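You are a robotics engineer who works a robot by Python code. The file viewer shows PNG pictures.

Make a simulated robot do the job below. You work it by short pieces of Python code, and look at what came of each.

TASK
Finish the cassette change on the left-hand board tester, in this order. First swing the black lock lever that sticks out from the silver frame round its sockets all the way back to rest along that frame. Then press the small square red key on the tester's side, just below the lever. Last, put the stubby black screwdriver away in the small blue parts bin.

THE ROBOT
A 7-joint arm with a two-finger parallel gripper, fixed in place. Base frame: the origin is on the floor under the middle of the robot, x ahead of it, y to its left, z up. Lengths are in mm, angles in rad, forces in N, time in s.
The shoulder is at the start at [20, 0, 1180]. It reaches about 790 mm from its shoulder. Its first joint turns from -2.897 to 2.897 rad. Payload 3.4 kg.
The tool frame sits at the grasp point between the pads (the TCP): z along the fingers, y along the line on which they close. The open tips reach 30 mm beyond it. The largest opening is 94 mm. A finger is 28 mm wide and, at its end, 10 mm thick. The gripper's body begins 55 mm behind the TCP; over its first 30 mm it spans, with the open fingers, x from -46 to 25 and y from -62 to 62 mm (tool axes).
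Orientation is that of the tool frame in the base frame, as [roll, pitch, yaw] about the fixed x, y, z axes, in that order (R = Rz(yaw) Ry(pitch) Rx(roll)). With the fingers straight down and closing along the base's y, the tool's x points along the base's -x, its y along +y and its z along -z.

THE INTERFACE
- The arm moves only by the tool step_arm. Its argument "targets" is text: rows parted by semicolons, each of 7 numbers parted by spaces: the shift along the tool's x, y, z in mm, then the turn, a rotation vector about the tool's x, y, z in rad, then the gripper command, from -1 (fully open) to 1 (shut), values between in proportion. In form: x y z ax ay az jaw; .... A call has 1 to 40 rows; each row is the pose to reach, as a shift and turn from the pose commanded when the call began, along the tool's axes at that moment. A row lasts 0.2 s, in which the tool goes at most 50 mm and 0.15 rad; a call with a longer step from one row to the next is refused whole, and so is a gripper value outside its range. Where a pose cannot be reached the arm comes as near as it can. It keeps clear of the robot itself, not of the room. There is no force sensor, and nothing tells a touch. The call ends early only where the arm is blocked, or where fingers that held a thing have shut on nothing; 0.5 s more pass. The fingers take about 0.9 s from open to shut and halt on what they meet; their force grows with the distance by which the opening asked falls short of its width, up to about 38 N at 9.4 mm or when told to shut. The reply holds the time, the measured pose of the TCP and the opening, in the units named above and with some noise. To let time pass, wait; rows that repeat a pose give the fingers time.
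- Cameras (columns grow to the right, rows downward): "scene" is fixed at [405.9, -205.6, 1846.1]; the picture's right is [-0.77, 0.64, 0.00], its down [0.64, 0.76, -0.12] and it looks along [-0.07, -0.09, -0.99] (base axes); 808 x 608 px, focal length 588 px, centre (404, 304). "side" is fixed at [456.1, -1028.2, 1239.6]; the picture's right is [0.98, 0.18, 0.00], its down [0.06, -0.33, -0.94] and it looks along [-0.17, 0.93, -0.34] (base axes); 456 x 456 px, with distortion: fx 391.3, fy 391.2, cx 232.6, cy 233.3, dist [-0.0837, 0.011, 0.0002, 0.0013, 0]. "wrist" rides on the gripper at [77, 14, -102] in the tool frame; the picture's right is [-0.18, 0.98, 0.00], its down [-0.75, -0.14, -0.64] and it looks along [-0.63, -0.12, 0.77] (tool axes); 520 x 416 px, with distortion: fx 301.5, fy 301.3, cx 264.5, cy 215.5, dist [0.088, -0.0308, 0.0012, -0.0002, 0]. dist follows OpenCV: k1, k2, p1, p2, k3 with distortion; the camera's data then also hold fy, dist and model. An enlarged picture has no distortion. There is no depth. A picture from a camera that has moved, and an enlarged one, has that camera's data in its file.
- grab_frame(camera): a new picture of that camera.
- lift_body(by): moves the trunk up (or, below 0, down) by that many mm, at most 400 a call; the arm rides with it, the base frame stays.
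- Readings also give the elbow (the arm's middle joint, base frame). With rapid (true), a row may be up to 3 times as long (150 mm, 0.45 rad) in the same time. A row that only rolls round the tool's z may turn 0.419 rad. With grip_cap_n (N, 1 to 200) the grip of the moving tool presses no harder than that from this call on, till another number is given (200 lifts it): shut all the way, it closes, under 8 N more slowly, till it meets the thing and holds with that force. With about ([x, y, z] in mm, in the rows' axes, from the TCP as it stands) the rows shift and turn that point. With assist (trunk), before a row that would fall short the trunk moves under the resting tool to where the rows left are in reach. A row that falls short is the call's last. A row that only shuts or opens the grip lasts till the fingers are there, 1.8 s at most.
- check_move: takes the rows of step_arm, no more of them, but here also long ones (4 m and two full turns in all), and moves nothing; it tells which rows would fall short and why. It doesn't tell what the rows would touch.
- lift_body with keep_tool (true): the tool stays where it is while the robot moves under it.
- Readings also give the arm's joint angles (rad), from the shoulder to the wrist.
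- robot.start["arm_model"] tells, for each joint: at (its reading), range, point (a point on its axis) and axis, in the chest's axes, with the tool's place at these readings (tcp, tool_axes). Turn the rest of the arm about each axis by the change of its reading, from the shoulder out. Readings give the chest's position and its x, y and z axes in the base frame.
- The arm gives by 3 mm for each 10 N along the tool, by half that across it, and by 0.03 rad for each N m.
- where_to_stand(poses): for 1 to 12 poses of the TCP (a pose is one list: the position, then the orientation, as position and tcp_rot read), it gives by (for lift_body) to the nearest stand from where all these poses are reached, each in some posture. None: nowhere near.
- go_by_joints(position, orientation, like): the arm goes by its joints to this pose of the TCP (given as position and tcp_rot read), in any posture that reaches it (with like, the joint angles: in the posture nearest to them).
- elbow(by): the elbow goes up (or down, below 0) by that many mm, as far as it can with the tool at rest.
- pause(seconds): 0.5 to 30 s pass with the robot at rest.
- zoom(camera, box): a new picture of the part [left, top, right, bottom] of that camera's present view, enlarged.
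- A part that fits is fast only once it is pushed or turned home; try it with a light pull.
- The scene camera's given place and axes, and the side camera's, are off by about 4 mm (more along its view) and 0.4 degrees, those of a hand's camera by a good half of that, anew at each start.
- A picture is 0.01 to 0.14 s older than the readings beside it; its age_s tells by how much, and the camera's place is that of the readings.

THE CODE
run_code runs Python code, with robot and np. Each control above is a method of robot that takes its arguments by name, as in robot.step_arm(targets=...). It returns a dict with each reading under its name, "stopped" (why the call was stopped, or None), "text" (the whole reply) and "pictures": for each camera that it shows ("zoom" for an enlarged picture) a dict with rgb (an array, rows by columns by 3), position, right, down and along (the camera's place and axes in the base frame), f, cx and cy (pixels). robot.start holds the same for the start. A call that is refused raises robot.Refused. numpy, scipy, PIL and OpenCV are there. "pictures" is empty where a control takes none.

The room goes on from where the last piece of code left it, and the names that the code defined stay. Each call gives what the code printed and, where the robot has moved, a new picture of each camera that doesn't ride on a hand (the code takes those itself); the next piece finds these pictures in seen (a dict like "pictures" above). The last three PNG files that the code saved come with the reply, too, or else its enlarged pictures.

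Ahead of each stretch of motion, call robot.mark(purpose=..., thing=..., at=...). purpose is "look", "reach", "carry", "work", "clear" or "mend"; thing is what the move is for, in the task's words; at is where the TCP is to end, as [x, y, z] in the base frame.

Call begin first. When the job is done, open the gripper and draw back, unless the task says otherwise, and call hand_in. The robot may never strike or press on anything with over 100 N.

Request:
begin()

```text
The code runs in /workdir/runs/start0.
time_s: 0.0
position: [403.2, -149.3, 1149.3]
tcp_rot: [-3.141, -0.001, -3.141]
opening: 93.5
joint angles: [0.183, 0.466, -0.347, 1.644, -0.305, 1.035, -0.232]
elbow: [187.6, -42.3, 1452.8]
trunk travel left (down, up): [-299.0, 86.0]
chest position: [1.2, 0.8, 1178.8]
chest axes: [[1.0, 0.0002, -0.0014], [-0.0002, 1.0, -0.0002], [0.0014, 0.0002, 1.0]]
at 0 s; pictures: scene, side
```

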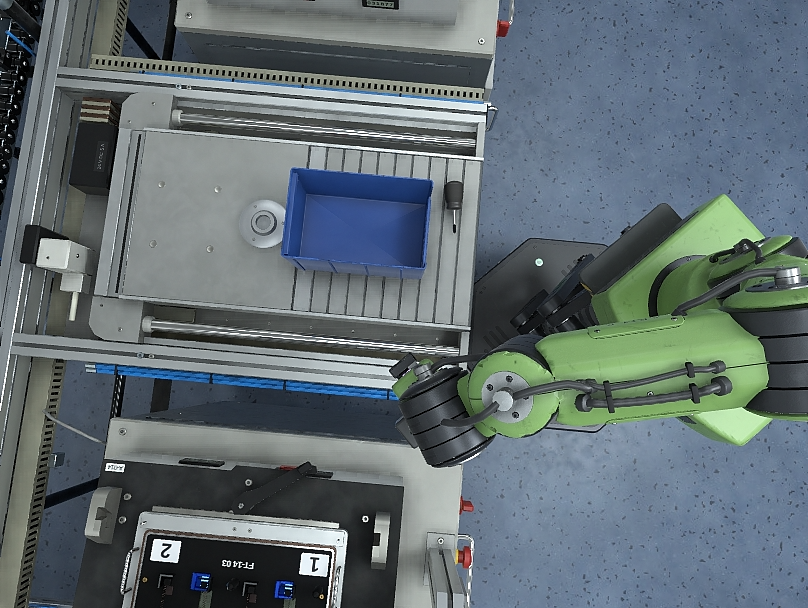

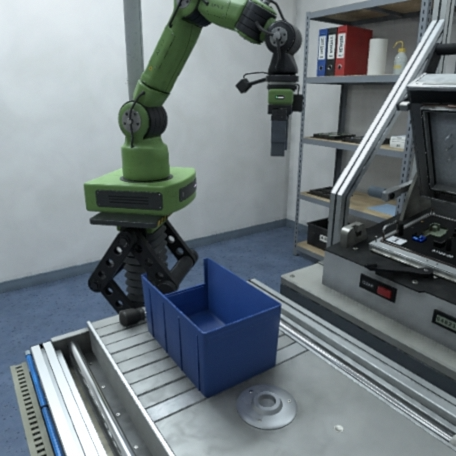

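```python
import json
print(robot.start.keys())
print(robot.start['text'])
print(robot.start['arm_model'])
for k,v in robot.start['pictures'].items():
    print(k,{a:b for a,b in v.items() if a!='rgb'})
from PIL import Image
Z={}
def zoom(cam,box,name):
    r=robot.zoom(camera=cam,box=box)
    p=r['pictures']['zoom']
    Z[name]=p
    Image.fromarray(p['rgb']).save(name+'.png')
    print(name,p['rgb'].shape,{a:b for a,b in p.items() if a!='rgb'})
    return p
zoom('scene',[200,430,360,550],'s_lever')
zoom('side',[330,220,456,346],'d_lever')
zoom('scene',[60,400,500,608],'s_tester')
```

```text
dict_keys(['stopped', 'text', 'time_s', 'position', 'tcp_rot', 'opening', 'joint angles', 'elbow', 'trunk travel left (down, up)', 'chest position', 'chest axes', 'pictures', 'arm_model'])
time_s: 0.0
position: [403.2, -149.3, 1149.3]
tcp_rot: [-3.141, -0.001, -3.141]
opening: 93.5
joint angles: [0.183, 0.466, -0.347, 1.644, -0.305, 1.035, -0.232]
elbow: [187.6, -42.3, 1452.8]
trunk travel left (down, up): [-299.0, 86.0]
chest position: [1.2, 0.8, 1178.8]
chest axes: [[1.0, 0.0002, -0.0014], [-0.0002, 1.0, -0.0002], [0.0014, 0.0002, 1.0]]
{'at': [0.18309, 0.46583, -0.34784, 1.64393, -0.30526, 1.03533, -0.23195], 'range': [[-2.86234, 2.86234], [-1.46608, 2.05949], [-2.56563, 2.56563], [0.03491, 2.56563], [-1.46608, 1.46608], [-2.00713, 2.00713], [-3.00197, 3.00197]], 'point': [[18.6, -0.3, -153.5], [18.3, -0.3, 0.8], [60.9, -8.2, 87.1], [186.4, -43.5, 274.1], [338.8, -136.6, 213.8], [399.0, -150.8, 177.3], [399.1, -150.8, 107.3]], 'axis': [[0.0014, 0.0002, -1.0], [0.1821, 0.9833, 0.0005], [0.4403, -0.082, 0.8941], [0.4709, 0.8689, -0.1522], [-0.495, 0.1174, -0.861], [0.2296, 0.9733, 0.0007], [0.0019, 0.0003, -1.0]], 'slides': [False, False, False, False, False, False, False], 'tcp':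 [399.3, -150.7, -27.7], 'tool_axes': [[-1.0, -0.0003, -0.0019], [-0.0003, 1.0, 0.0003], [0.0019, 0.0003, -1.0]]}
scene {'position': array([ 405.9, -205.6, 1846.1]), 'right': array([-0.7685,  0.6399,  0.    ]), 'down': array([ 0.6356,  0.7634, -0.1152]), 'along': array([-0.0737, -0.0885, -0.9933]), 'f': 587.5, 'cx': 404.0, 'cy': 304.0, 'age_s': 0.064}
wrist {'position': array([ 326. , -136.1, 1252.3]), 'right': array([ 0.1848,  0.9828, -0.0024]), 'down': array([ 0.754 , -0.1402,  0.6418]), 'along': array([ 0.6303, -0.1204, -0.7669]), 'f': 301.5, 'cx': 264.5, 'cy': 215.5, 'fy': 301.3, 'dist': array([ 0.088 , -0.0308,  0.0012, -0.0002,  0.    ]), 'model': 'radial', 'age_s': 0.044}
side {'position': array([  456.1, -1028.2,  1239.6]), 'right': array([0.9829, 0.1843, 0.    ]), 'down': array([ 0.0621, -0.3312, -0.9415]), 'along': array([-0.1736,  0.9254, -0.3369]), 'f': 391.3, 'cx': 232.6, 'cy': 233.3, 'fy': 391.2, 'dist': array([-0.0837,  0.011 ,  0.0002,  0.0013,  0.    ]), 'model': 'radial', 'age_s': 0.079}
s_lever (608, 808, 3) {'position': array([ 405.9, -205.6, 1846.1]), 'right': array([-0.7685,  0.6399,  0.    ]), 'down': array([ 0.6356,  0.7634, -0.1152]), 'along': array([-0.0737, -0.0885, -0.9933]), 'f': 2966.9, 'cx': 1030.2, 'cy': -635.3, 'age_s': 0.064}
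d_lever (456, 456, 3) {'position': array([  456.1, -1028.2,  1239.6]), 'right': array([0.9829, 0.1843, 0.    ]), 'down': array([ 0.0621, -0.3312, -0.9415]), 'along': array([-0.1736,  0.9254, -0.3369]), 'f': 1342.0, 'cx': -335.4, 'cy': 51.6, 'age_s': 0.079}
s_tester (608, 808, 3) {'position': array([ 405.9, -205.6, 1846.1]), 'right': array([-0.7685,  0.6399,  0.    ]), 'down': array([ 0.6356,  0.7634, -0.1152]), 'along': array([-0.0737, -0.0885, -0.9933]), 'f': 1078.9, 'cx': 631.7, 'cy': 49.7, 'age_s': 0.064}
at 0 s; pictures: s_lever.png, d_lever.png, s_tester.png
```

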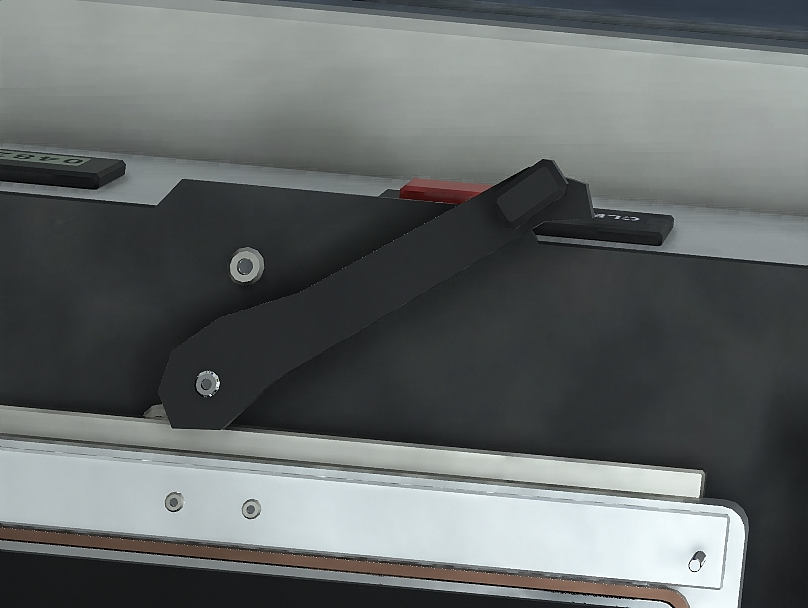

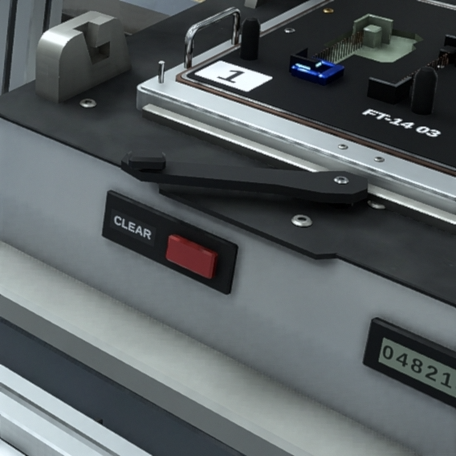

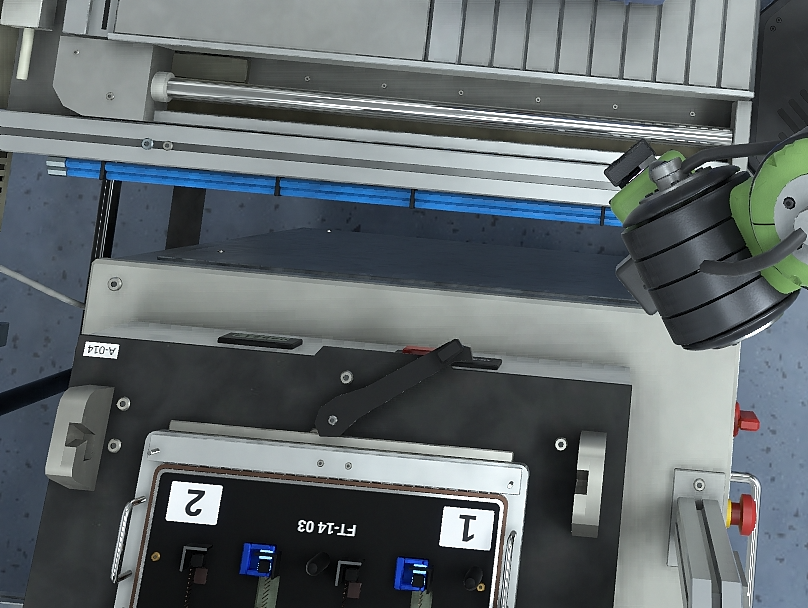

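```python
r=robot.grab_frame(camera='wrist'); W0=r['pictures']['wrist']
Image.fromarray(W0['rgb']).resize((1040,832),Image.LANCZOS).save('w0.png')
p=zoom('side',[355,252,425,322],'d_lever2')
Image.fromarray(p['rgb']).resize((912,912),Image.LANCZOS).save('d_lever2.png')
p=zoom('side',[230,0,456,400],'d_tester')
Image.fromarray(p['rgb']).resize((912,912),Image.LANCZOS).save('d_tester.png')
```

```text
d_lever2 (456, 456, 3) {'position': array([  456.1, -1028.2,  1239.6]), 'right': array([0.9829, 0.1843, 0.    ]), 'down': array([ 0.0621, -0.3312, -0.9415]), 'along': array([-0.1736,  0.9254, -0.3369]), 'f': 2427.2, 'cx': -764.9, 'cy': -112.2, 'age_s': 0.079}
d_tester (456, 456, 3) {'position': array([  456.1, -1028.2,  1239.6]), 'right': array([0.9829, 0.1843, 0.    ]), 'down': array([ 0.0621, -0.3312, -0.9415]), 'along': array([-0.1736,  0.9254, -0.3369]), 'f': 423.6, 'cx': 185.5, 'cy': 267.7, 'age_s': 0.079}
at 0 s; pictures: w0.png, d_lever2.png, d_tester.png
```

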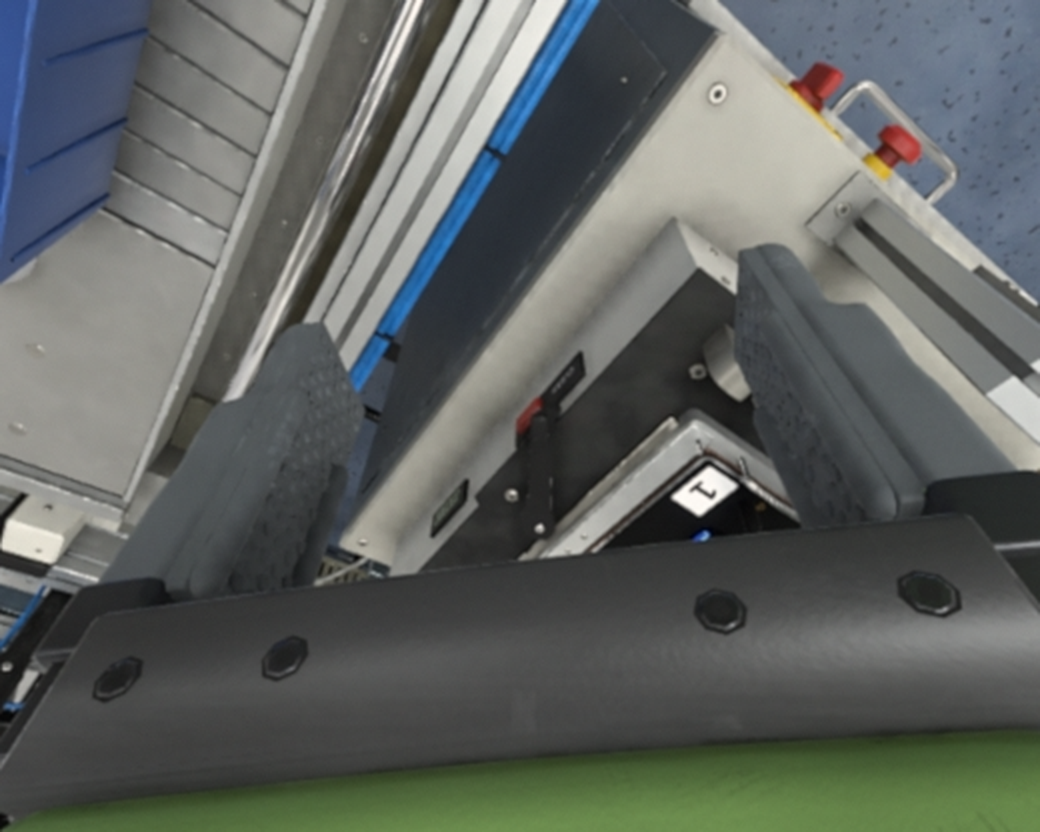

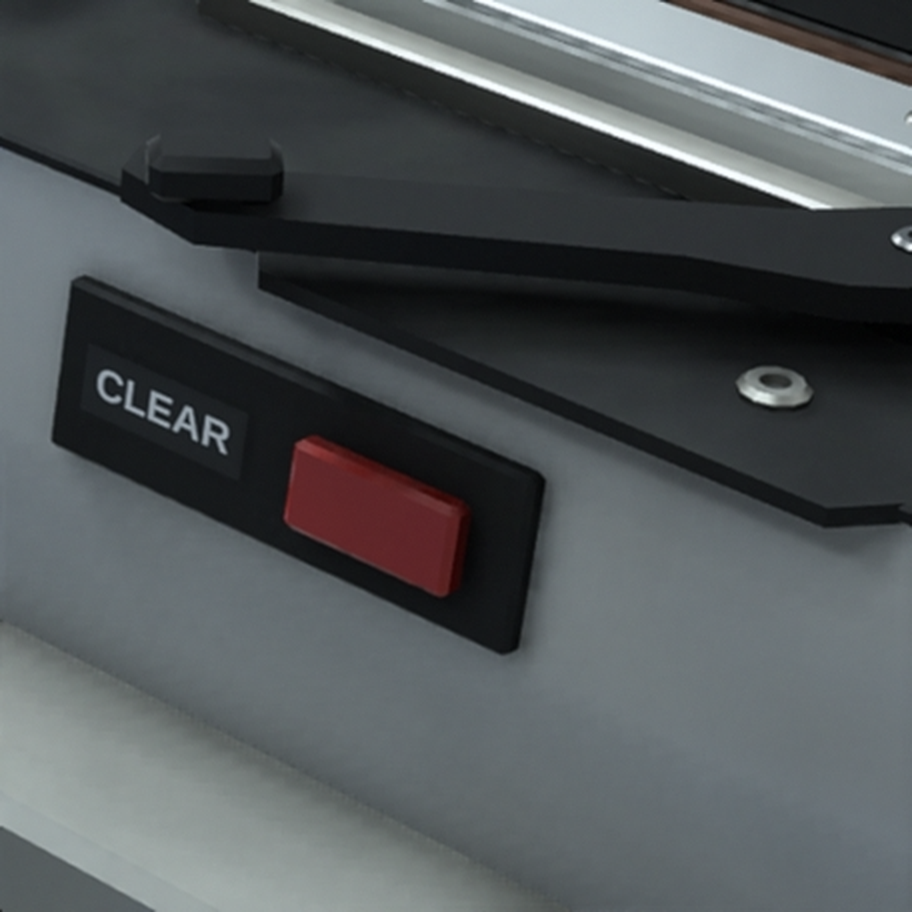

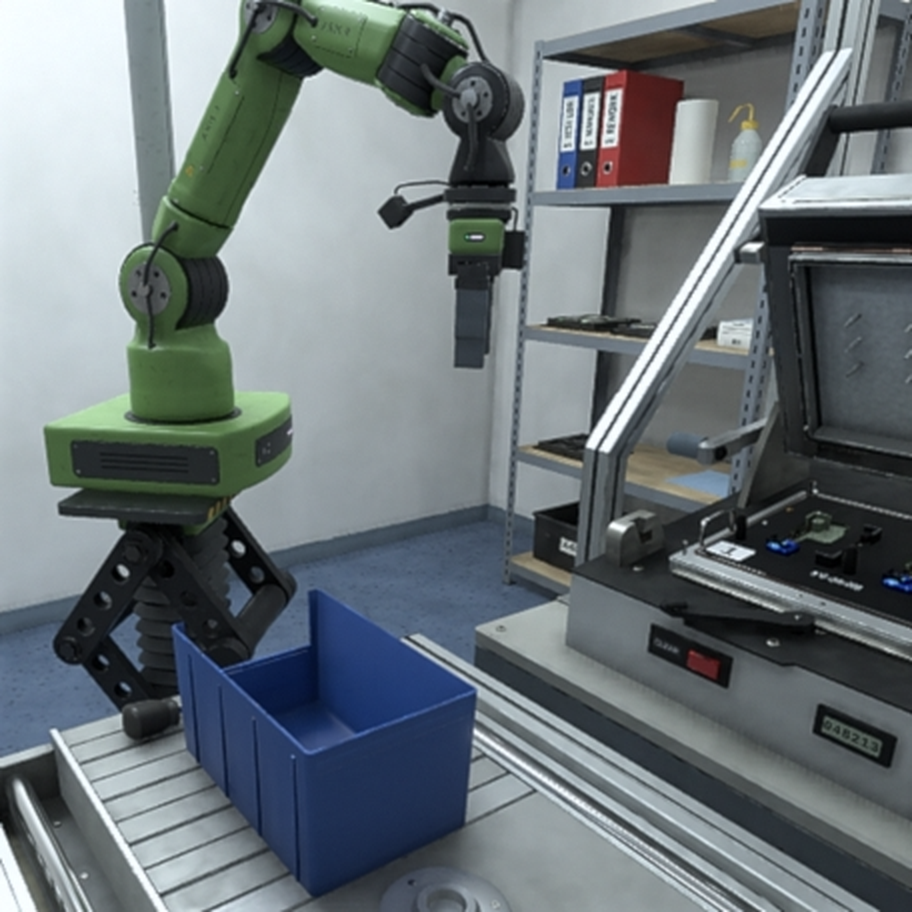

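```python
p=zoom('scene',[390,160,523,260],'s_sd')
p=zoom('side',[95,280,171,356],'d_sd')
Image.fromarray(p['rgb']).resize((912,912),Image.LANCZOS).save('d_sd.png')
p=zoom('scene',[260,130,500,310],'s_bin')
```

```text
s_sd (608, 808, 3) {'position': array([ 405.9, -205.6, 1846.1]), 'right': array([-0.7685,  0.6399,  0.    ]), 'down': array([ 0.6356,  0.7634, -0.1152]), 'along': array([-0.0737, -0.0885, -0.9933]), 'f': 3569.2, 'cx': 85.1, 'cy': 875.1, 'age_s': 0.064}
d_sd (456, 456, 3) {'position': array([  456.1, -1028.2,  1239.6]), 'right': array([0.9829, 0.1843, 0.    ]), 'down': array([ 0.0621, -0.3312, -0.9415]), 'along': array([-0.1736,  0.9254, -0.3369]), 'f': 2269.6, 'cx': 814.4, 'cy': -271.0, 'age_s': 0.079}
s_bin (608, 808, 3) {'position': array([ 405.9, -205.6, 1846.1]), 'right': array([-0.7685,  0.6399,  0.    ]), 'down': array([ 0.6356,  0.7634, -0.1152]), 'along': array([-0.0737, -0.0885, -0.9933]), 'f': 1977.9, 'cx': 484.8, 'cy': 586.8, 'age_s': 0.064}
at 0 s; pictures: s_sd.png, d_sd.png, s_bin.png
```

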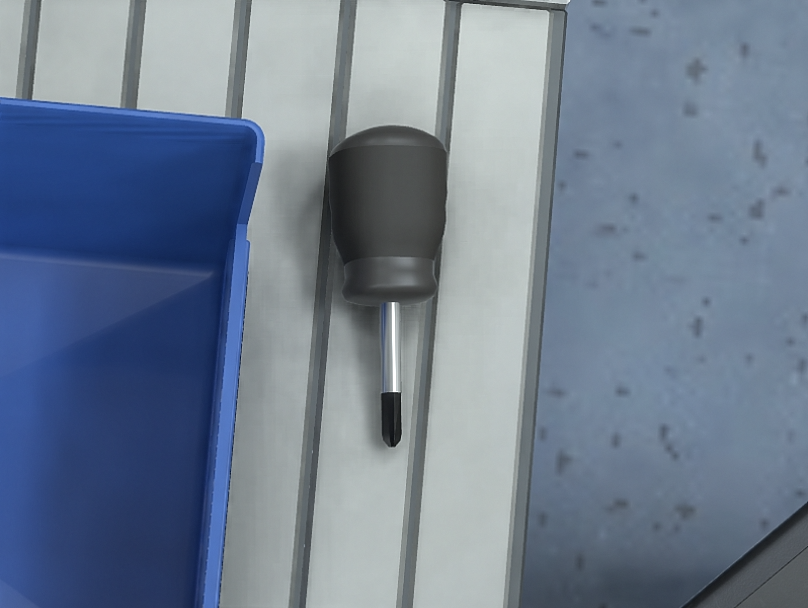

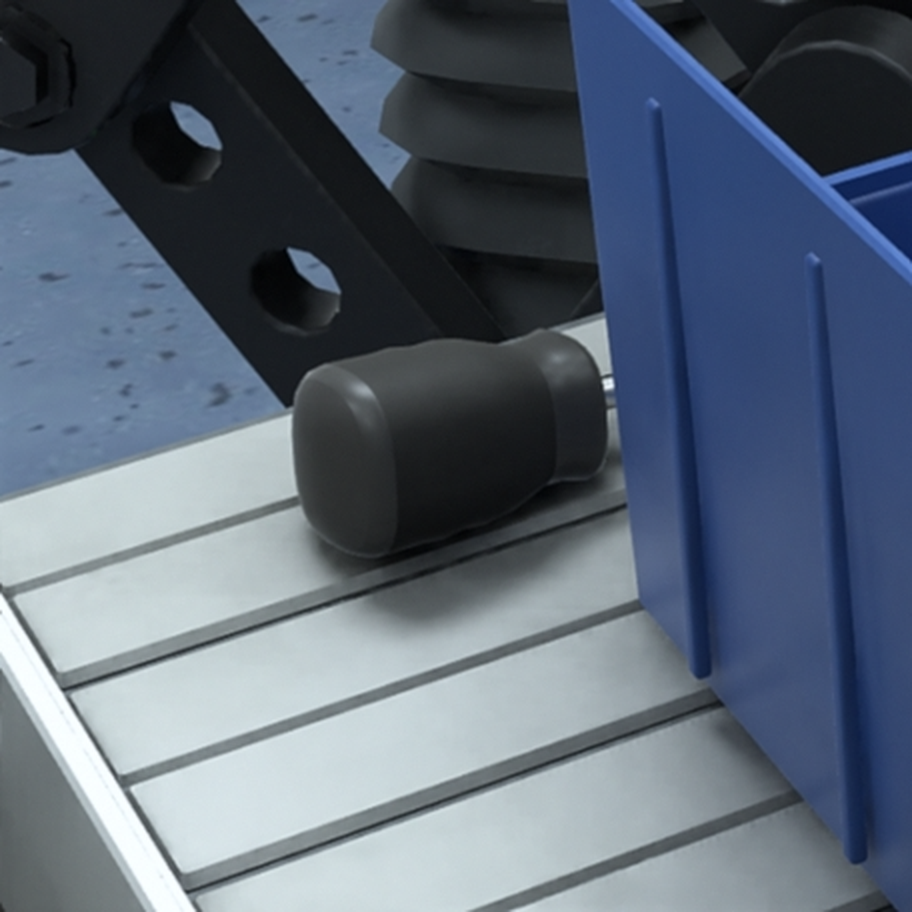

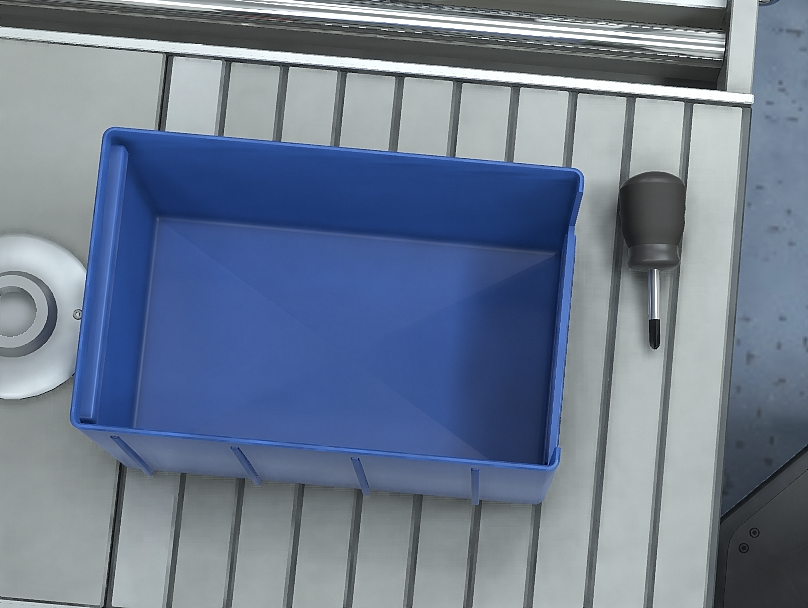

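```python
import cv2
from scipy.spatial.transform import Rotation as Rot
np.set_printoptions(precision=2,suppress=True)
def ray(p,u,v):
    fx=p['f']; fy=p.get('fy',fx)
    if 'dist' in p and p['dist'] is not None:
        K=np.array([[fx,0,p['cx']],[0,fy,p['cy']],[0,0,1.]])
        x,y=cv2.undistortPoints(np.array([[[u,v]]],float),K,np.array(p['dist'],float))[0,0]
    else:
        x,y=(u-p['cx'])/fx,(v-p['cy'])/fy
    d=np.array(p['right'])*x+np.array(p['down'])*y+np.array(p['along'])
    return np.array(p['position'],float),d/np.linalg.norm(d)
def tri(*rays):
    A=np.zeros((3,3));b=np.zeros(3)
    for o,d in rays:
        M=np.eye(3)-np.outer(d,d);A+=M;b+=M@o
    X=np.linalg.solve(A,b)
    return X,[round(float(np.linalg.norm(np.cross(X-o,d))),1) for o,d in rays]
def onz(p,u,v,z):
    o,d=ray(p,u,v);return o+d*(z-o[2])/d[2]
def proj(p,X):
    d=np.array(X,float)-p['position']
    x,y,z=d@p['right'],d@p['down'],d@p['along']
    x/=z;y/=z
    if 'dist' in p:
        k1,k2,p1,p2,k3=p['dist'];r2=x*x+y*y;s=1+k1*r2+k2*r2*r2+k3*r2**3
        x,y=x*s+2*p1*x*y+p2*(r2+2*x*x),y*s+p1*(r2+2*y*y)+2*p2*x*y
    return np.array([p['cx']+p['f']*x,p['cy']+p.get('fy',p['f'])*y])
S=Z['s_lever'];D=Z['d_lever'];D2=Z['d_lever2']
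pts={'pivot':((207,383),(342,180.5),(539/2,528/2)),
'screw':((246,266),(302,220),(512/2,495/2)),
'fs1':((174,502),(379,159),None),'fs2':((251,509),(344,147),(584/2,538/2)),
'pin_top':((696,565),(161,63),None),
}
for k,(a,b,c) in pts.items():
    print(k,tri(ray(S,*a),ray(D,*b)), tri(ray(S,*a),ray(D,*b),ray(W0,*c)) if c else '')
    if c: print('   wrist+side',tri(ray(D,*b),ray(W0,*c)), 'wrist+scene',tri(ray(S,*a),ray(W0,*c)))
print('plate corner',tri(ray(S,182,180),ray(D2,828/2,510/2)))
print('key top right corner',tri(ray(S,412,179),ray(D2,458/2,505/2)))
print('knob top',tri(ray(S,530,192),ray(D2,215/2,150/2)))
print('sd',tri(ray(Z['s_sd'],390,302),ray(Z['d_sd'],603/2,392/2)))
print('sd end',tri(ray(Z['s_sd'],387,126),ray(Z['d_sd'],330/2,465/2)))
S0=robot.start['pictures']['scene'];D0=robot.start['pictures']['side']
B=Z['s_bin'];T=Z['d_tester']
print('bin',tri(ray(B,106,129),ray(T,308/2,752/2)))
print('bin',tri(ray(B,73,423),ray(T,475/2,690/2)))
print('bin',tri(ray(B,557,467),ray(T,314/2,591/2)))
print('bin',tri(ray(B,582,171),ray(T,175/2,625/2)))
p=zoom('wrist',[220,160,320,280],'w_lever')
Image.fromarray(p['rgb']).resize((1040,832),Image.LANCZOS).save('w_lever.png')
```

```text
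pivot (array([ 733.61, -208.55,  885.75]), [4.7, 4.7]) (array([ 734.88, -207.15,  887.46]), [3.6, 6.4, 4.2])
   wrist+side (array([ 733.22, -205.52,  887.22]), [5.0, 5.0]) wrist+scene (array([ 737.77, -207.32,  889.33]), [2.1, 2.1])
screw (array([ 708.3 , -229.36,  866.45]), [4.7, 4.7]) (array([ 709.7 , -227.58,  867.44]), [3.9, 6.2, 4.0])
   wrist+side (array([ 708.01, -225.64,  867.13]), [4.7, 4.7]) wrist+scene (array([ 713.53, -227.95,  867.44]), [2.2, 2.2])
fs1 (array([ 760.39, -186.8 ,  893.06]), [5.1, 5.1]) 
fs2 (array([ 743.95, -170.03,  892.57]), [4.7, 4.7]) (array([ 745.31, -168.59,  895.03]), [3.4, 7.0, 5.2])
   wrist+side (array([ 743.92, -166.85,  894.72]), [5.8, 5.8]) wrist+scene (array([ 746.9 , -168.65,  899.29]), [2.4, 2.4])
pin_top (array([644.73, -71.45, 907.49]), [4.7, 4.7]) 
plate corner (array([ 709.02, -264.01,  861.05]), [4.9, 4.9])
key top right corner (array([ 661.51, -217.49,  832.29]), [2.4, 2.4])
knob top (array([ 620.22, -189.78,  884.94]), [4.1, 4.1])
sd (array([ 148.93, -371.76,  812.42]), [1.0, 1.0])
sd end (array([ 116.8 , -412.11,  818.8 ]), [0.7, 0.7])
bin (array([ 332.85, -576.19,  923.84]), [2.8, 2.8])
bin (array([ 433.82, -473.5 ,  921.87]), [3.7, 3.7])
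bin (array([ 270.3 , -311.1 ,  918.54]), [3.7, 3.7])
bin (array([ 171.22, -413.26,  922.81]), [1.2, 1.2])
w_lever (417, 520, 3) {'position': array([ 326. , -136.1, 1252.3]), 'right': array([ 0.18,  0.98, -0.  ]), 'down': array([ 0.75, -0.14,  0.64]), 'along': array([ 0.63, -0.12, -0.77]), 'f': 1051.6, 'cx': 240.9, 'cy': 193.3, 'age_s': 0.044}
at 0 s; pictures: w_lever.png
```

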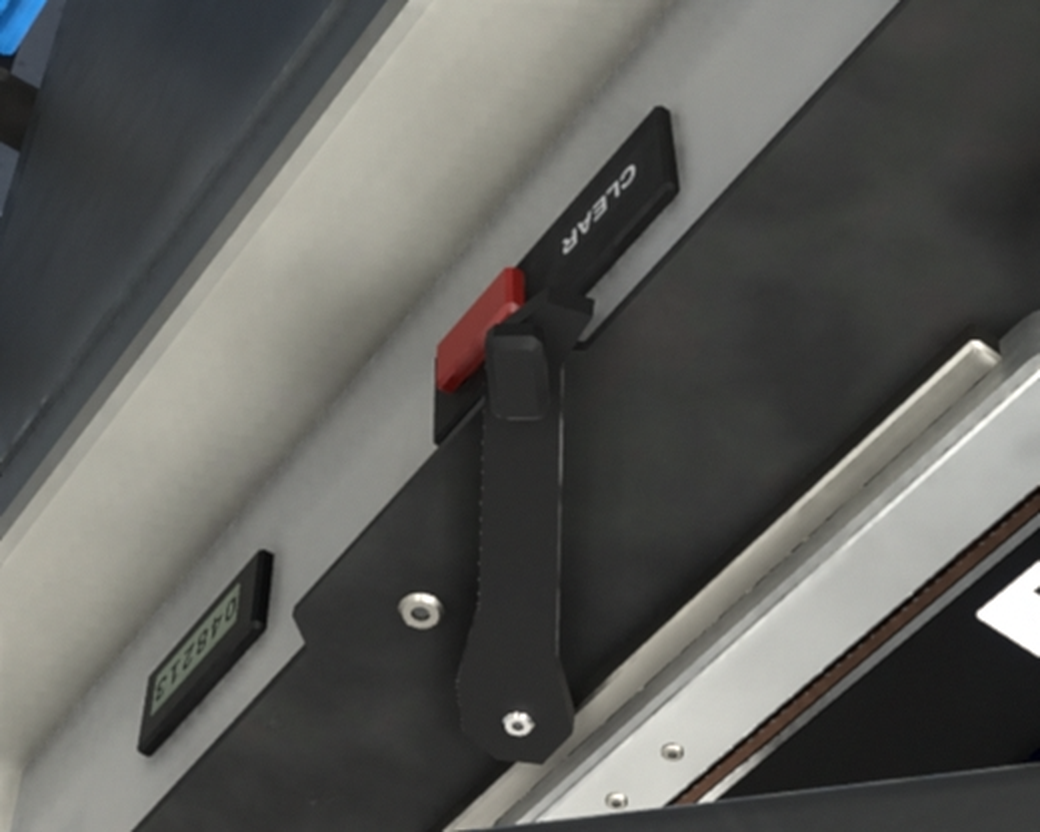

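```python
def z2(cam,box,name,s=2):
    r=robot.zoom(camera=cam,box=box);p=r['pictures']['zoom'];Z[name]=p
    p['tcp']=(r.get('position'),r.get('tcp_rot'))
    h,w=p['rgb'].shape[:2]
    Image.fromarray(p['rgb']).resize((w*s,h*s),Image.LANCZOS).save(name+'.png')
    print(name,p['rgb'].shape,p['f'],p['cx'],p['cy'],p['tcp'])
    return p
z2('side',[240,90,320,170],'d_fing')
z2('wrist',[290,20,490,220],'w_corner')
z2('wrist',[0,130,220,300],'w_left')
```

```text
d_fing (456, 456, 3) 2174.8 -39.0 808.7 (None, None)
w_corner (417, 520, 3) 645.9 0.4 407.6 (None, None)
w_left (417, 520, 3) 746.0 627.0 210.1 (None, None)
at 0 s; pictures: d_fing.png, w_corner.png, w_left.png
```

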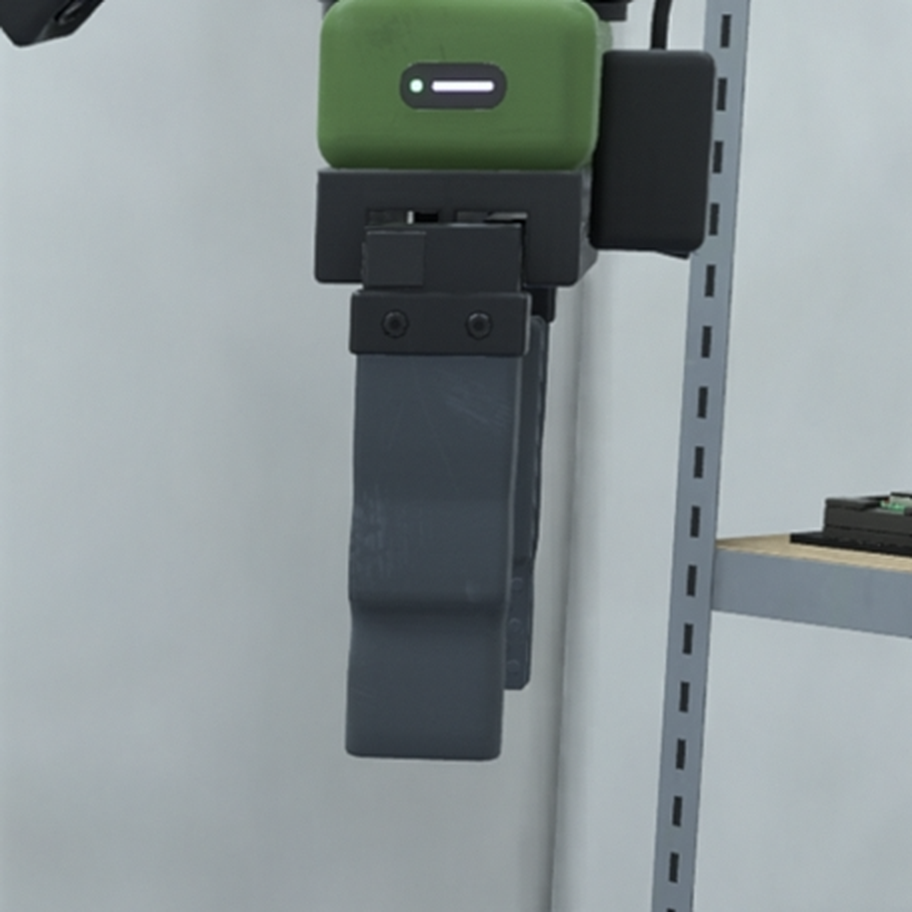

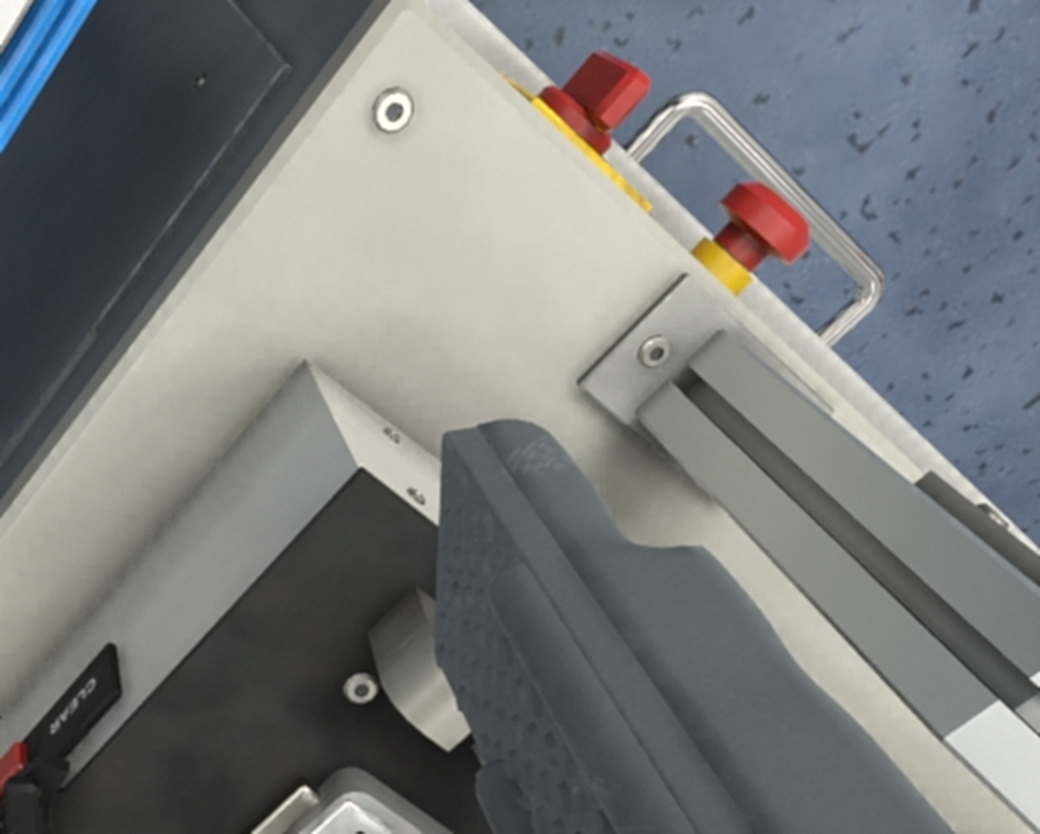

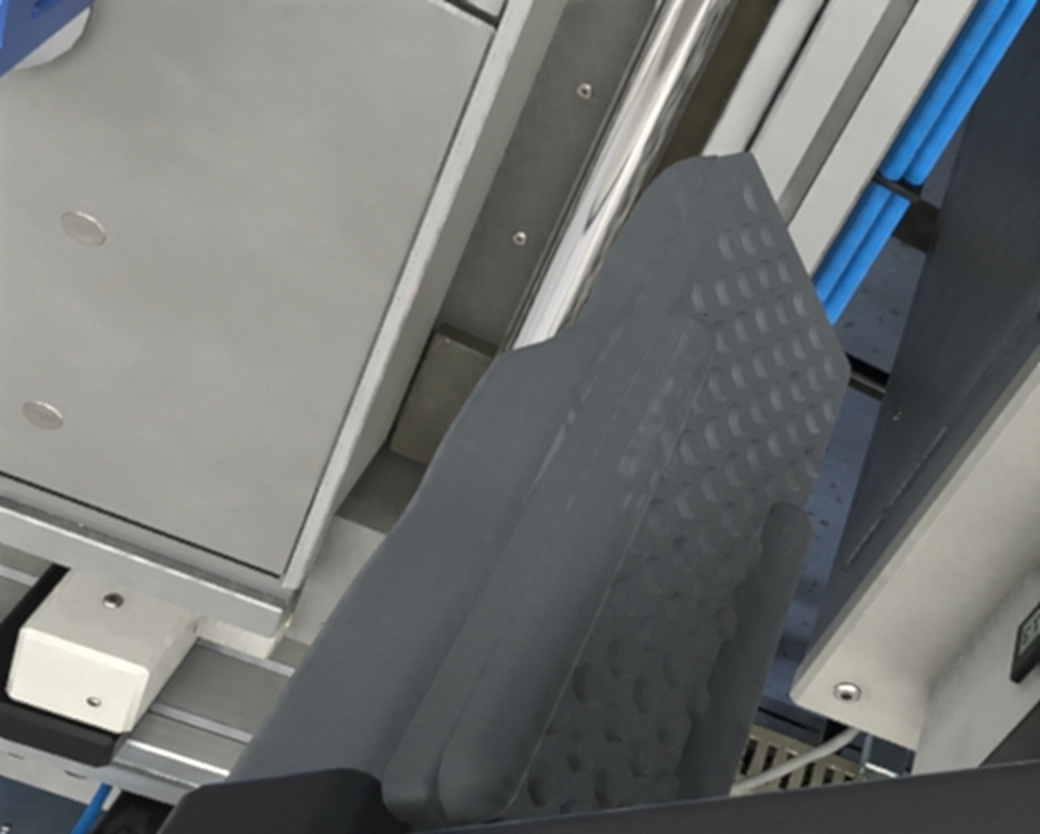

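```python
z2('side',[265,205,375,315],'d_corner')
z2('side',[225,336,375,456],'d_disc')
z2('scene',[120,160,320,310],'s_disc',1)
```

```text
d_corner (456, 456, 3) 1595.2 -132.4 117.5 (None, None)
d_disc (456, 456, 3) 1146.3 23.3 -262.4 (None, None)
s_disc (608, 808, 3) 2373.5 1147.4 582.8 (None, None)
at 0 s; pictures: d_corner.png, d_disc.png, s_disc.png
```

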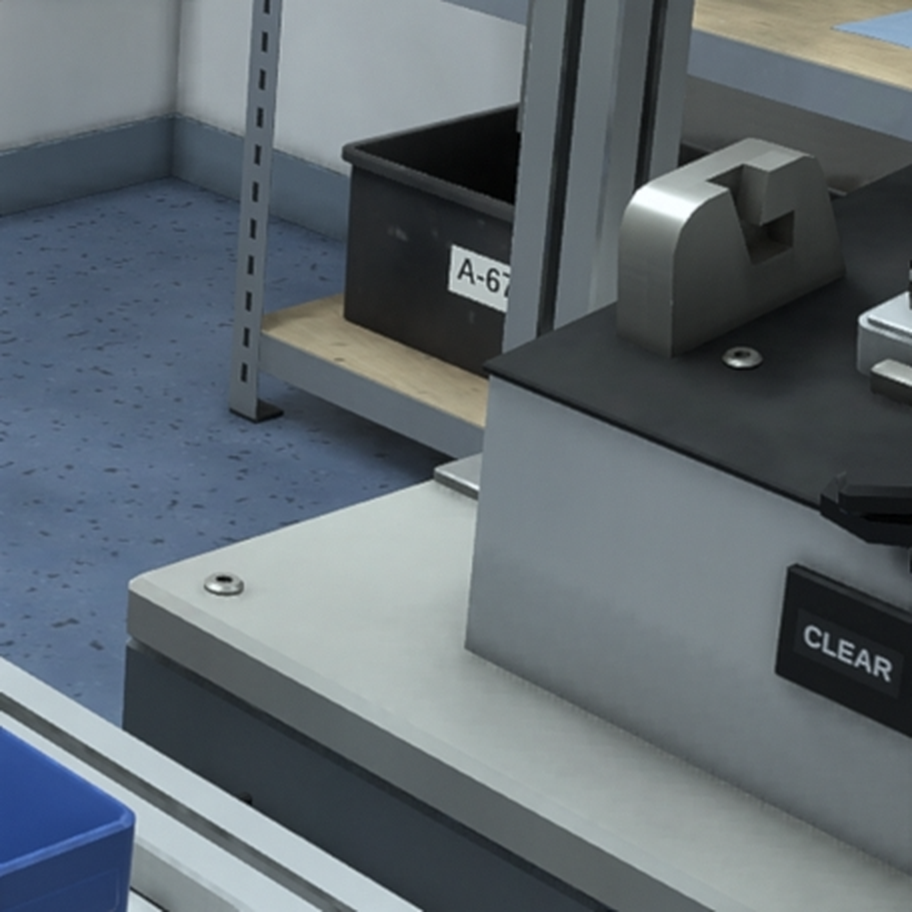

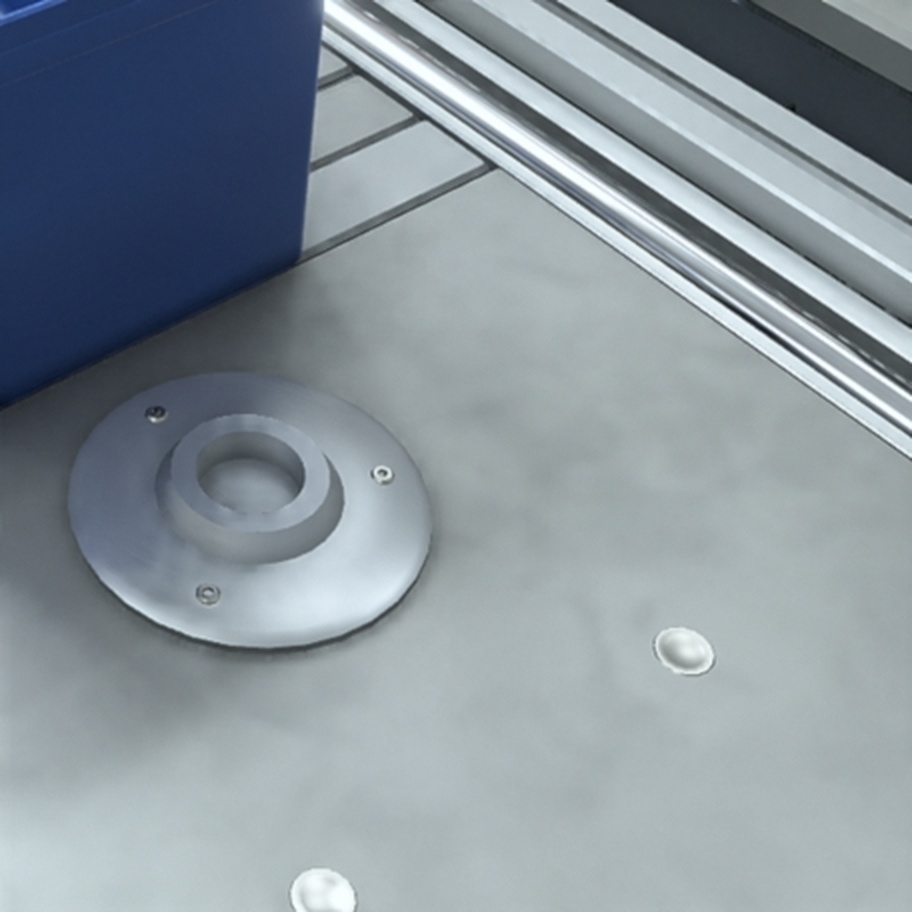

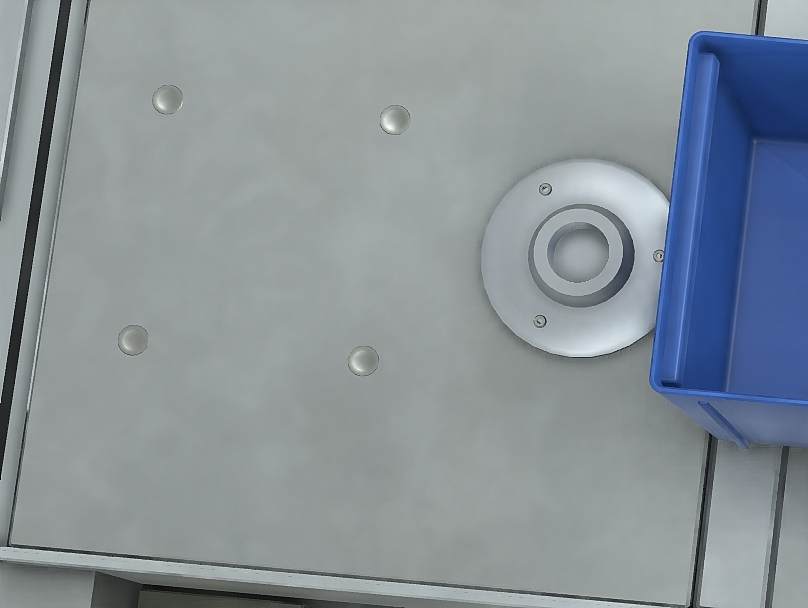

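```python
from scipy.optimize import least_squares
np.set_printoptions(precision=3,suppress=True)
def camof(n): return {'s':'scene','d':'side','w':'wrist'}[n[0]]
# obs: name -> list of (zoomname,u,v,display scale)
OBS={
'pivot':[('s_lever',207,383,1),('d_lever',342,180.5,1),('w_lever',518,723,2)],
'screw':[('s_lever',245.5,266.5,1),('d_lever2',772,381,2),('w_lever',421,612,2)],
'fs1':[('s_lever',174,502,1),('d_lever',379,159,1),('w_lever',616,801,2)],
'fs2':[('s_lever',251,509,1),('d_lever',344,147,1),('w_lever',672,751,2)],
'lscrew':[('s_tester',561,444,1),('d_corner',742,354,2),('w_corner',361,689,2)],
'tscrew':[('d_corner',224,580,2),('w_corner',394,110,2)],
'tcorner':[('s_tester',631.5,385,1),('d_corner',485,366,2),('w_corner',362,469,2)],
'tbot':[('d_corner',466,648,2),('w_corner',305,360,2)],
'pscrew':[('s_tester',699,485,1),('w_corner',655,351,2)],
'fscrew':[('s_tester',114,284,1),('w_left',847,691,2)],
'h1':[('s_disc',363.5,360.5,1),('d_disc',684,651,2),('w_left',83,228,2)],
'h2':[('s_disc',133,340,1),('w_left',43,414,2)],
'h3':[('s_disc',395,120,1),('d_disc',323,897,2)],
'ds1':[('s_disc',540,321,1),('d_disc',382,473,2)],
'ds2':[('s_disc',545,189,1),('d_disc',208,593,2)],
'ds3':[('s_disc',659,256,1),('d_disc',156,412,2)],
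'r1':[('s_tester',307,78,1),('w_left',519,238,2)],
'r2':[('s_tester',384,85.5,1),('w_left',585,91,2)],
'b3':[('s_bin',557,466,1),('d_tester',314,591,2)],
'b4':[('s_bin',582,172,1),('d_tester',176,625,2)],
}
KNOWN=[(np.array([403.2,-149.3-46.75-7,1149.3-30]),('d_fing',423,758,2),1.2)]
CAMS=['scene','side','wrist']
CORR={c:np.zeros(6) for c in CAMS}
def corr(p,c):
    M=np.array([p['right'],p['down'],p['along']],float).T
    q=dict(p);q['position']=np.array(p['position'],float)+M@c[:3]
    M2=M@Rot.from_rotvec(c[3:]).as_matrix()
    q['right'],q['down'],q['along']=M2.T
    return q
def C(n): return corr(Z[n],CORR[camof(n)])
def R_(n,u,v,s=1): return ray(C(n),u/s,v/s)
def BA():
    names=list(OBS)
    X0=[tri(*[R_(*o) for o in OBS[k]])[0] for k in names]
    x0=np.concatenate([CORR[c] for c in CAMS]+X0)
    sig={'scene':np.array([3,3,6,.005,.005,.005]),'side':np.array([3,3,6,.005,.005,.005]),'wrist':np.array([1.6,1.6,3,.003,.003,.003])}
    def f(x):
        cs={c:x[6*i:6*i+6] for i,c in enumerate(CAMS)};r=[]
        for c in CAMS:r+=list(cs[c]/sig[c])
        cache={}
        def res(X,o,sg):
            n,u,v,s=o
            if n not in cache: cache[n]=corr(Z[n],cs[camof(n)])
            q=cache[n];dz=(X-q['position'])@q['along']
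            return list((proj(q,X)-np.array([u/s,v/s]))/q['f']*dz/sg)
        for i,k in enumerate(names):
            for o in OBS[k]: r+=res(x[18+3*i:21+3*i],o,0.7 if k[0]!='b' else 2)
        for X,o,sg in KNOWN:r+=res(X,o,sg)
        return np.array(r)
    s=least_squares(f,x0,x_scale=np.r_[np.tile([1,1,1,.001,.001,.001],3),np.ones(3*len(names))])
    cov=np.linalg.inv(s.jac.T@s.jac);sd=np.sqrt(np.diag(cov))
    for i,c in enumerate(CAMS):CORR[c]=s.x[6*i:6*i+6];print(c,CORR[c][:3],np.degrees(CORR[c][3:]))
    print('rms',np.sqrt(np.mean(s.fun[18:]**2)),np.abs(s.fun[18:]).max())
    P={k:s.x[18+3*i:21+3*i] for i,k in enumerate(names)}
    for i,k in enumerate(names):print(k,P[k].round(1),sd[18+3*i:21+3*i].round(1))
    return P
P=BA()
```

```text
scene [ 1.241  1.629 -2.863] [-0.084  0.189  0.142]
side [ 1.407 -1.05  -3.607] [ 0.087  0.32  -0.064]
wrist [-0.712 -1.14   4.262] [ 0.053  0.078 -0.034]
rms 0.2211681416112958 0.7382625030158891
pivot [ 738.2 -205.   886.1] [2.2 2.  2.3]
screw [ 712.3 -225.7  867.3] [2.2 2.  2.3]
fs1 [ 765.1 -183.5  893.5] [2.4 2.  2.3]
fs2 [ 748.6 -166.5  893. ] [2.3 2.1 2.3]
lscrew [602.4 -60.8 872.5] [1.8 2.2 2.3]
tscrew [446.4 -26.  763.8] [1.7 2.5 2.9]
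tcorner [524.6 -57.9 861.5] [1.6 2.2 2.3]
tbot [526.9 -58.  761.6] [1.8 2.4 2.9]
pscrew [545.8  69.9 766. ] [2.1 3.1 4.5]
fscrew [ 866.6 -447.   759.2] [3.3 2.7 3.7]
h1 [ 532.1 -596.   801.6] [1.8 2.7 2.4]
h2 [ 605.4 -669.4  801.7] [2.2 3.4 3.3]
h3 [ 453.  -674.4  801.4] [1.8 3.  2.6]
ds1 [ 459.9 -557.6  806.2] [1.7 2.6 2.5]
ds2 [ 420.6 -603.8  806. ] [1.7 2.8 2.5]
ds3 [ 400.4 -546.7  806.2] [1.6 2.6 2.4]
r1 [ 597.9 -491.2  738. ] [2.1 2.8 3.7]
r2 [ 541.7 -434.1  738.4] [1.9 2.6 3.7]
b3 [ 271.6 -305.6  918.9] [2.  2.7 2.8]
b4 [ 171.9 -406.9  922.4] [2.3 2.8 2.9]
at 0 s; pictures: none, as the robot has not moved
```

```python
np.set_printoptions(precision=1,suppress=True)
def OZ(n,u,v,z,s=1): return onz(C(n),u/s,v/s,z)
a=OZ('s_tester',80,336,861);b=OZ('s_tester',631.5,385,861)
U=(b-a)/np.linalg.norm(b-a);print('side angle',np.degrees(np.arctan2(U[1],U[0])))
N=np.array([U[1],-U[0],0]);EZ=np.array([0,0,1.])
O=P['pivot']*[1,1,0]
def L(X): return np.array([(X-O)@U,(X-O)@N,X[2]])
def G(u,n,z): return O+u*U+n*N+z*EZ
for k in P: print(k,L(P[k]))
def T3(name,*obs):
    X,e=tri(*[R_(*o) for o in obs]);print(name,X,L(X),e);return X
T3('knobtop',('s_lever',528,194,1),('d_lever2',215,146,2),('w_lever',518,380,2))
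T3('tip inner corner',('s_lever',594,218,1),('w_lever',592,316,2))
T3('tip corner2',('s_lever',586,182,1),('d_lever2',122,171,2))
T3('plate corner',('s_lever',182,180,1),('d_lever2',828,510,2),('w_lever',295,615,2))
T3('key TR',('s_lever',403,187,1),('d_lever2',453,510,2),('w_lever',445,391,2))
T3('key BL',('d_lever2',285,522,2),('w_lever',505,268,2))
T3('key BR',('d_lever2',443,598,2),('w_lever',436,346,2))
T3('plate BL',('d_lever2',52,442,2),('w_lever',657,107,2))
T3('plate TL',('d_lever2',73,283,2),('w_lever',669,182,2),('s_lever',663,232,1))
T3('bar end',('s_lever',704,472,1),('w_lever',978,342,2),('d_corner',872,370,2))
print('lever outline')
for uv in [(170,352),(226,316),(300,292),(545,159),(568,177),(586,182),(594,218),(540,224),(275,381),(226,429),(172,428),(159,392)]:
    print(uv,L(OZ('s_lever',*uv,883)))
print('knob')
for uv in [(497,200),(543,165),(560,190),(511,224)]: print(L(OZ('s_lever',*uv,888)))
print('bar',L(OZ('s_lever',0,405,884)),L(OZ('s_lever',704,470,884)))
print('frame',L(OZ('s_lever',0,434,888)),L(OZ('s_lever',704,498,888)))
z2('side',[340,0,456,240],'d_lid')
```

```text
side angle 135.08700917562118
pivot [  0.    0.  886.1]
screw [  3.7 -32.9 867.3]
fs1 [ -3.8  34.2 893.5]
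fs2 [ 19.8  34.6 893. ]
lscrew [197.9   6.3 872.5]
tscrew [333.  -79.2 763.8]
tcorner [255.1 -46.6 861.5]
tbot [253.4 -45.  761.6]
pscrew [330.3  58.9 766. ]
fscrew [-261.8  -80.7  759.2]
h1 [-130.1 -422.4  801.6]
h2 [-233.8 -422.6  801.7]
h3 [-129.5 -533.8  801.4]
ds1 [ -51.9 -446.2  806.2]
ds2 [ -56.7 -506.6  806. ]
ds3 [  -2.1 -480.4  806.2]
r1 [-102.7 -301.7  738. ]
r2 [ -22.6 -300.9  738.4]
b3 [ 259.4 -400.6  918.9]
b4 [ 258.5 -542.7  922.4]
knobtop [ 624.5 -185.2  886.2] [ 94.5 -66.2 886.2] [0.3, 0.0, 0.2]
tip inner corner [ 614.5 -166.2  879.8] [114.9 -59.8 879.8] [0.2, 0.2]
tip corner2 [ 610.5 -176.3  876.1] [110.7 -69.8 876.1] [0.2, 0.2]
plate corner [ 713.4 -260.3  861.1] [-21.5 -56.6 861.1] [0.3, 0.3, 0.3]
key TR [ 668.  -212.2  831.6] [ 44.6 -54.7 831.6] [0.9, 0.7, 1.5]
key BL [ 644.6 -191.1  815.4] [ 76.  -56.2 815.4] [0.4, 0.4]
key BR [ 667.8 -213.8  814.3] [ 43.7 -55.9 814.3] [0.1, 0.1]
plate BL [ 609.8 -146.8  805.9] [132.  -49.4 805.9] [0.4, 0.4]
plate TL [ 609.4 -146.2  839.4] [132.8 -49.3 839.4] [0.4, 0.5, 0.7]
bar end [637.7 -82.7 878.8] [157.5  15.6 878.8] [0.4, 0.6, 0.3]
lever outline
(170, 352) [-13.5  -7.8 883. ]
(226, 316) [  2.8 -20.2 883. ]
(300, 292) [ 25.2 -29.6 883. ]
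(545, 159) [ 98.  -77.1 883. ]
(568, 177) [105.9 -72.1 883. ]
(586, 182) [111.7 -71.1 883. ]
(594, 218) [115.4 -60.2 883. ]
(540, 224) [ 98.6 -56.9 883. ]
(275, 381) [ 20.5  -1.8 883. ]
(226, 429) [  6.8  14.1 883. ]
(172, 428) [-10.1  15.2 883. ]
(159, 392) [-15.5   4.7 883. ]
knob
[ 85. -64. 888.]
[ 98.3 -76.  888. ]
[104.5 -68.8 888. ]
[ 90.2 -57.  888. ]
bar [-64.5  12.7 884. ] [157.9  13.3 884. ]
frame [-62.1  20.3 888. ] [159.   20.7 888. ]
d_lid (456, 456, 3) 701.8 7.9 443.6 (None, None)
at 0 s; pictures: d_lid.png
```

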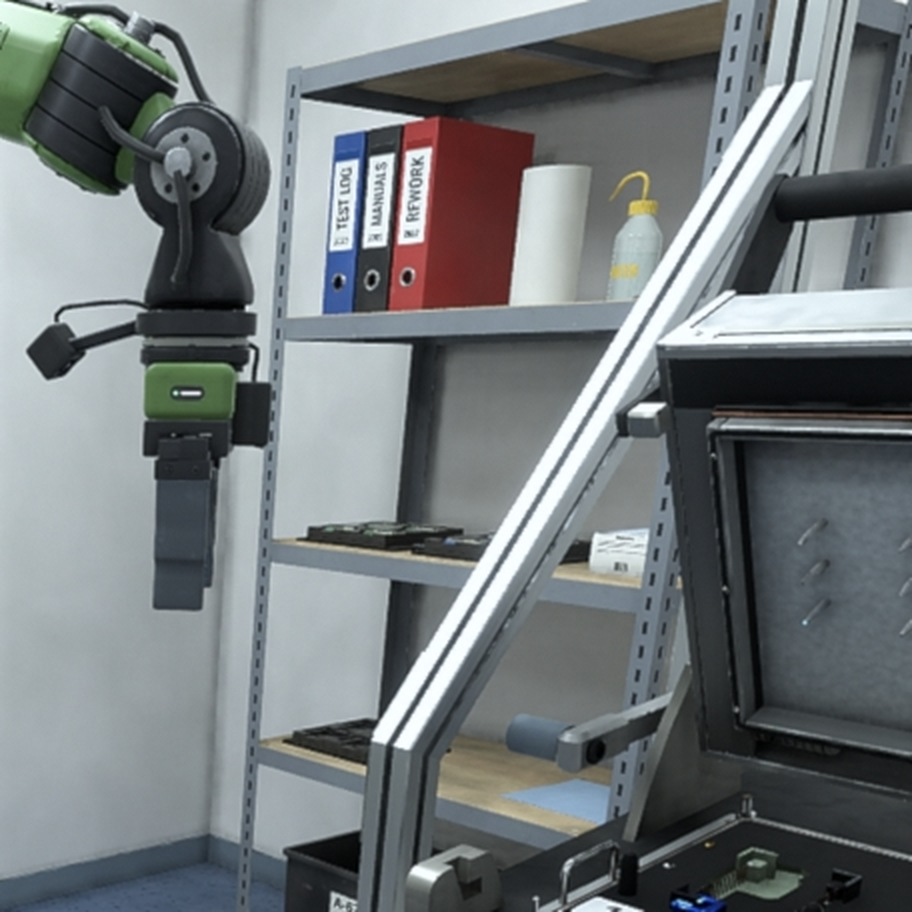

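```python
z2('scene',[290,480,450,600],'s_latch',1)
z2('side',[335,205,415,285],'d_latch')
z2('side',[215,40,325,150],'d_hand')
print(proj(C('d_hand'),W0['position'])*2)
def onU(n,u,v,uu,s=1):
    o,d=R_(n,u,v,s);t=(uu-(o-O)@U)/(d@U);return L(o+t*d)
for uu in (200,230):
    print('lid front',onU('d_lid',658,345,uu,2),'handle',onU('d_lid',778,198,uu,2),'lid low',onU('d_lid',708,750,uu,2))
print('post',onU('d_lid',395,745,330,2),onU('d_lid',790,85,330,2))
```

```text
s_latch (608, 808, 3) 2966.9 575.7 -887.8 (None, None)
d_latch (456, 456, 3) 2154.0 -566.5 162.3 (None, None)
d_hand (456, 456, 3) 1557.2 75.7 789.1 (None, None)
[264.3 428.3]
lid front [ 200.   148.  1269.9] handle [ 200.   266.3 1367.2] lid low [200.  299.3 969.5]
lid front [ 230.   195.8 1271.3] handle [ 230.   320.1 1373.6] lid low [230.  354.8 955.5]
post [330.   76.8 977.8] [ 330.   489.  1478.5]
at 0 s; pictures: s_latch.png, d_latch.png, d_hand.png
```

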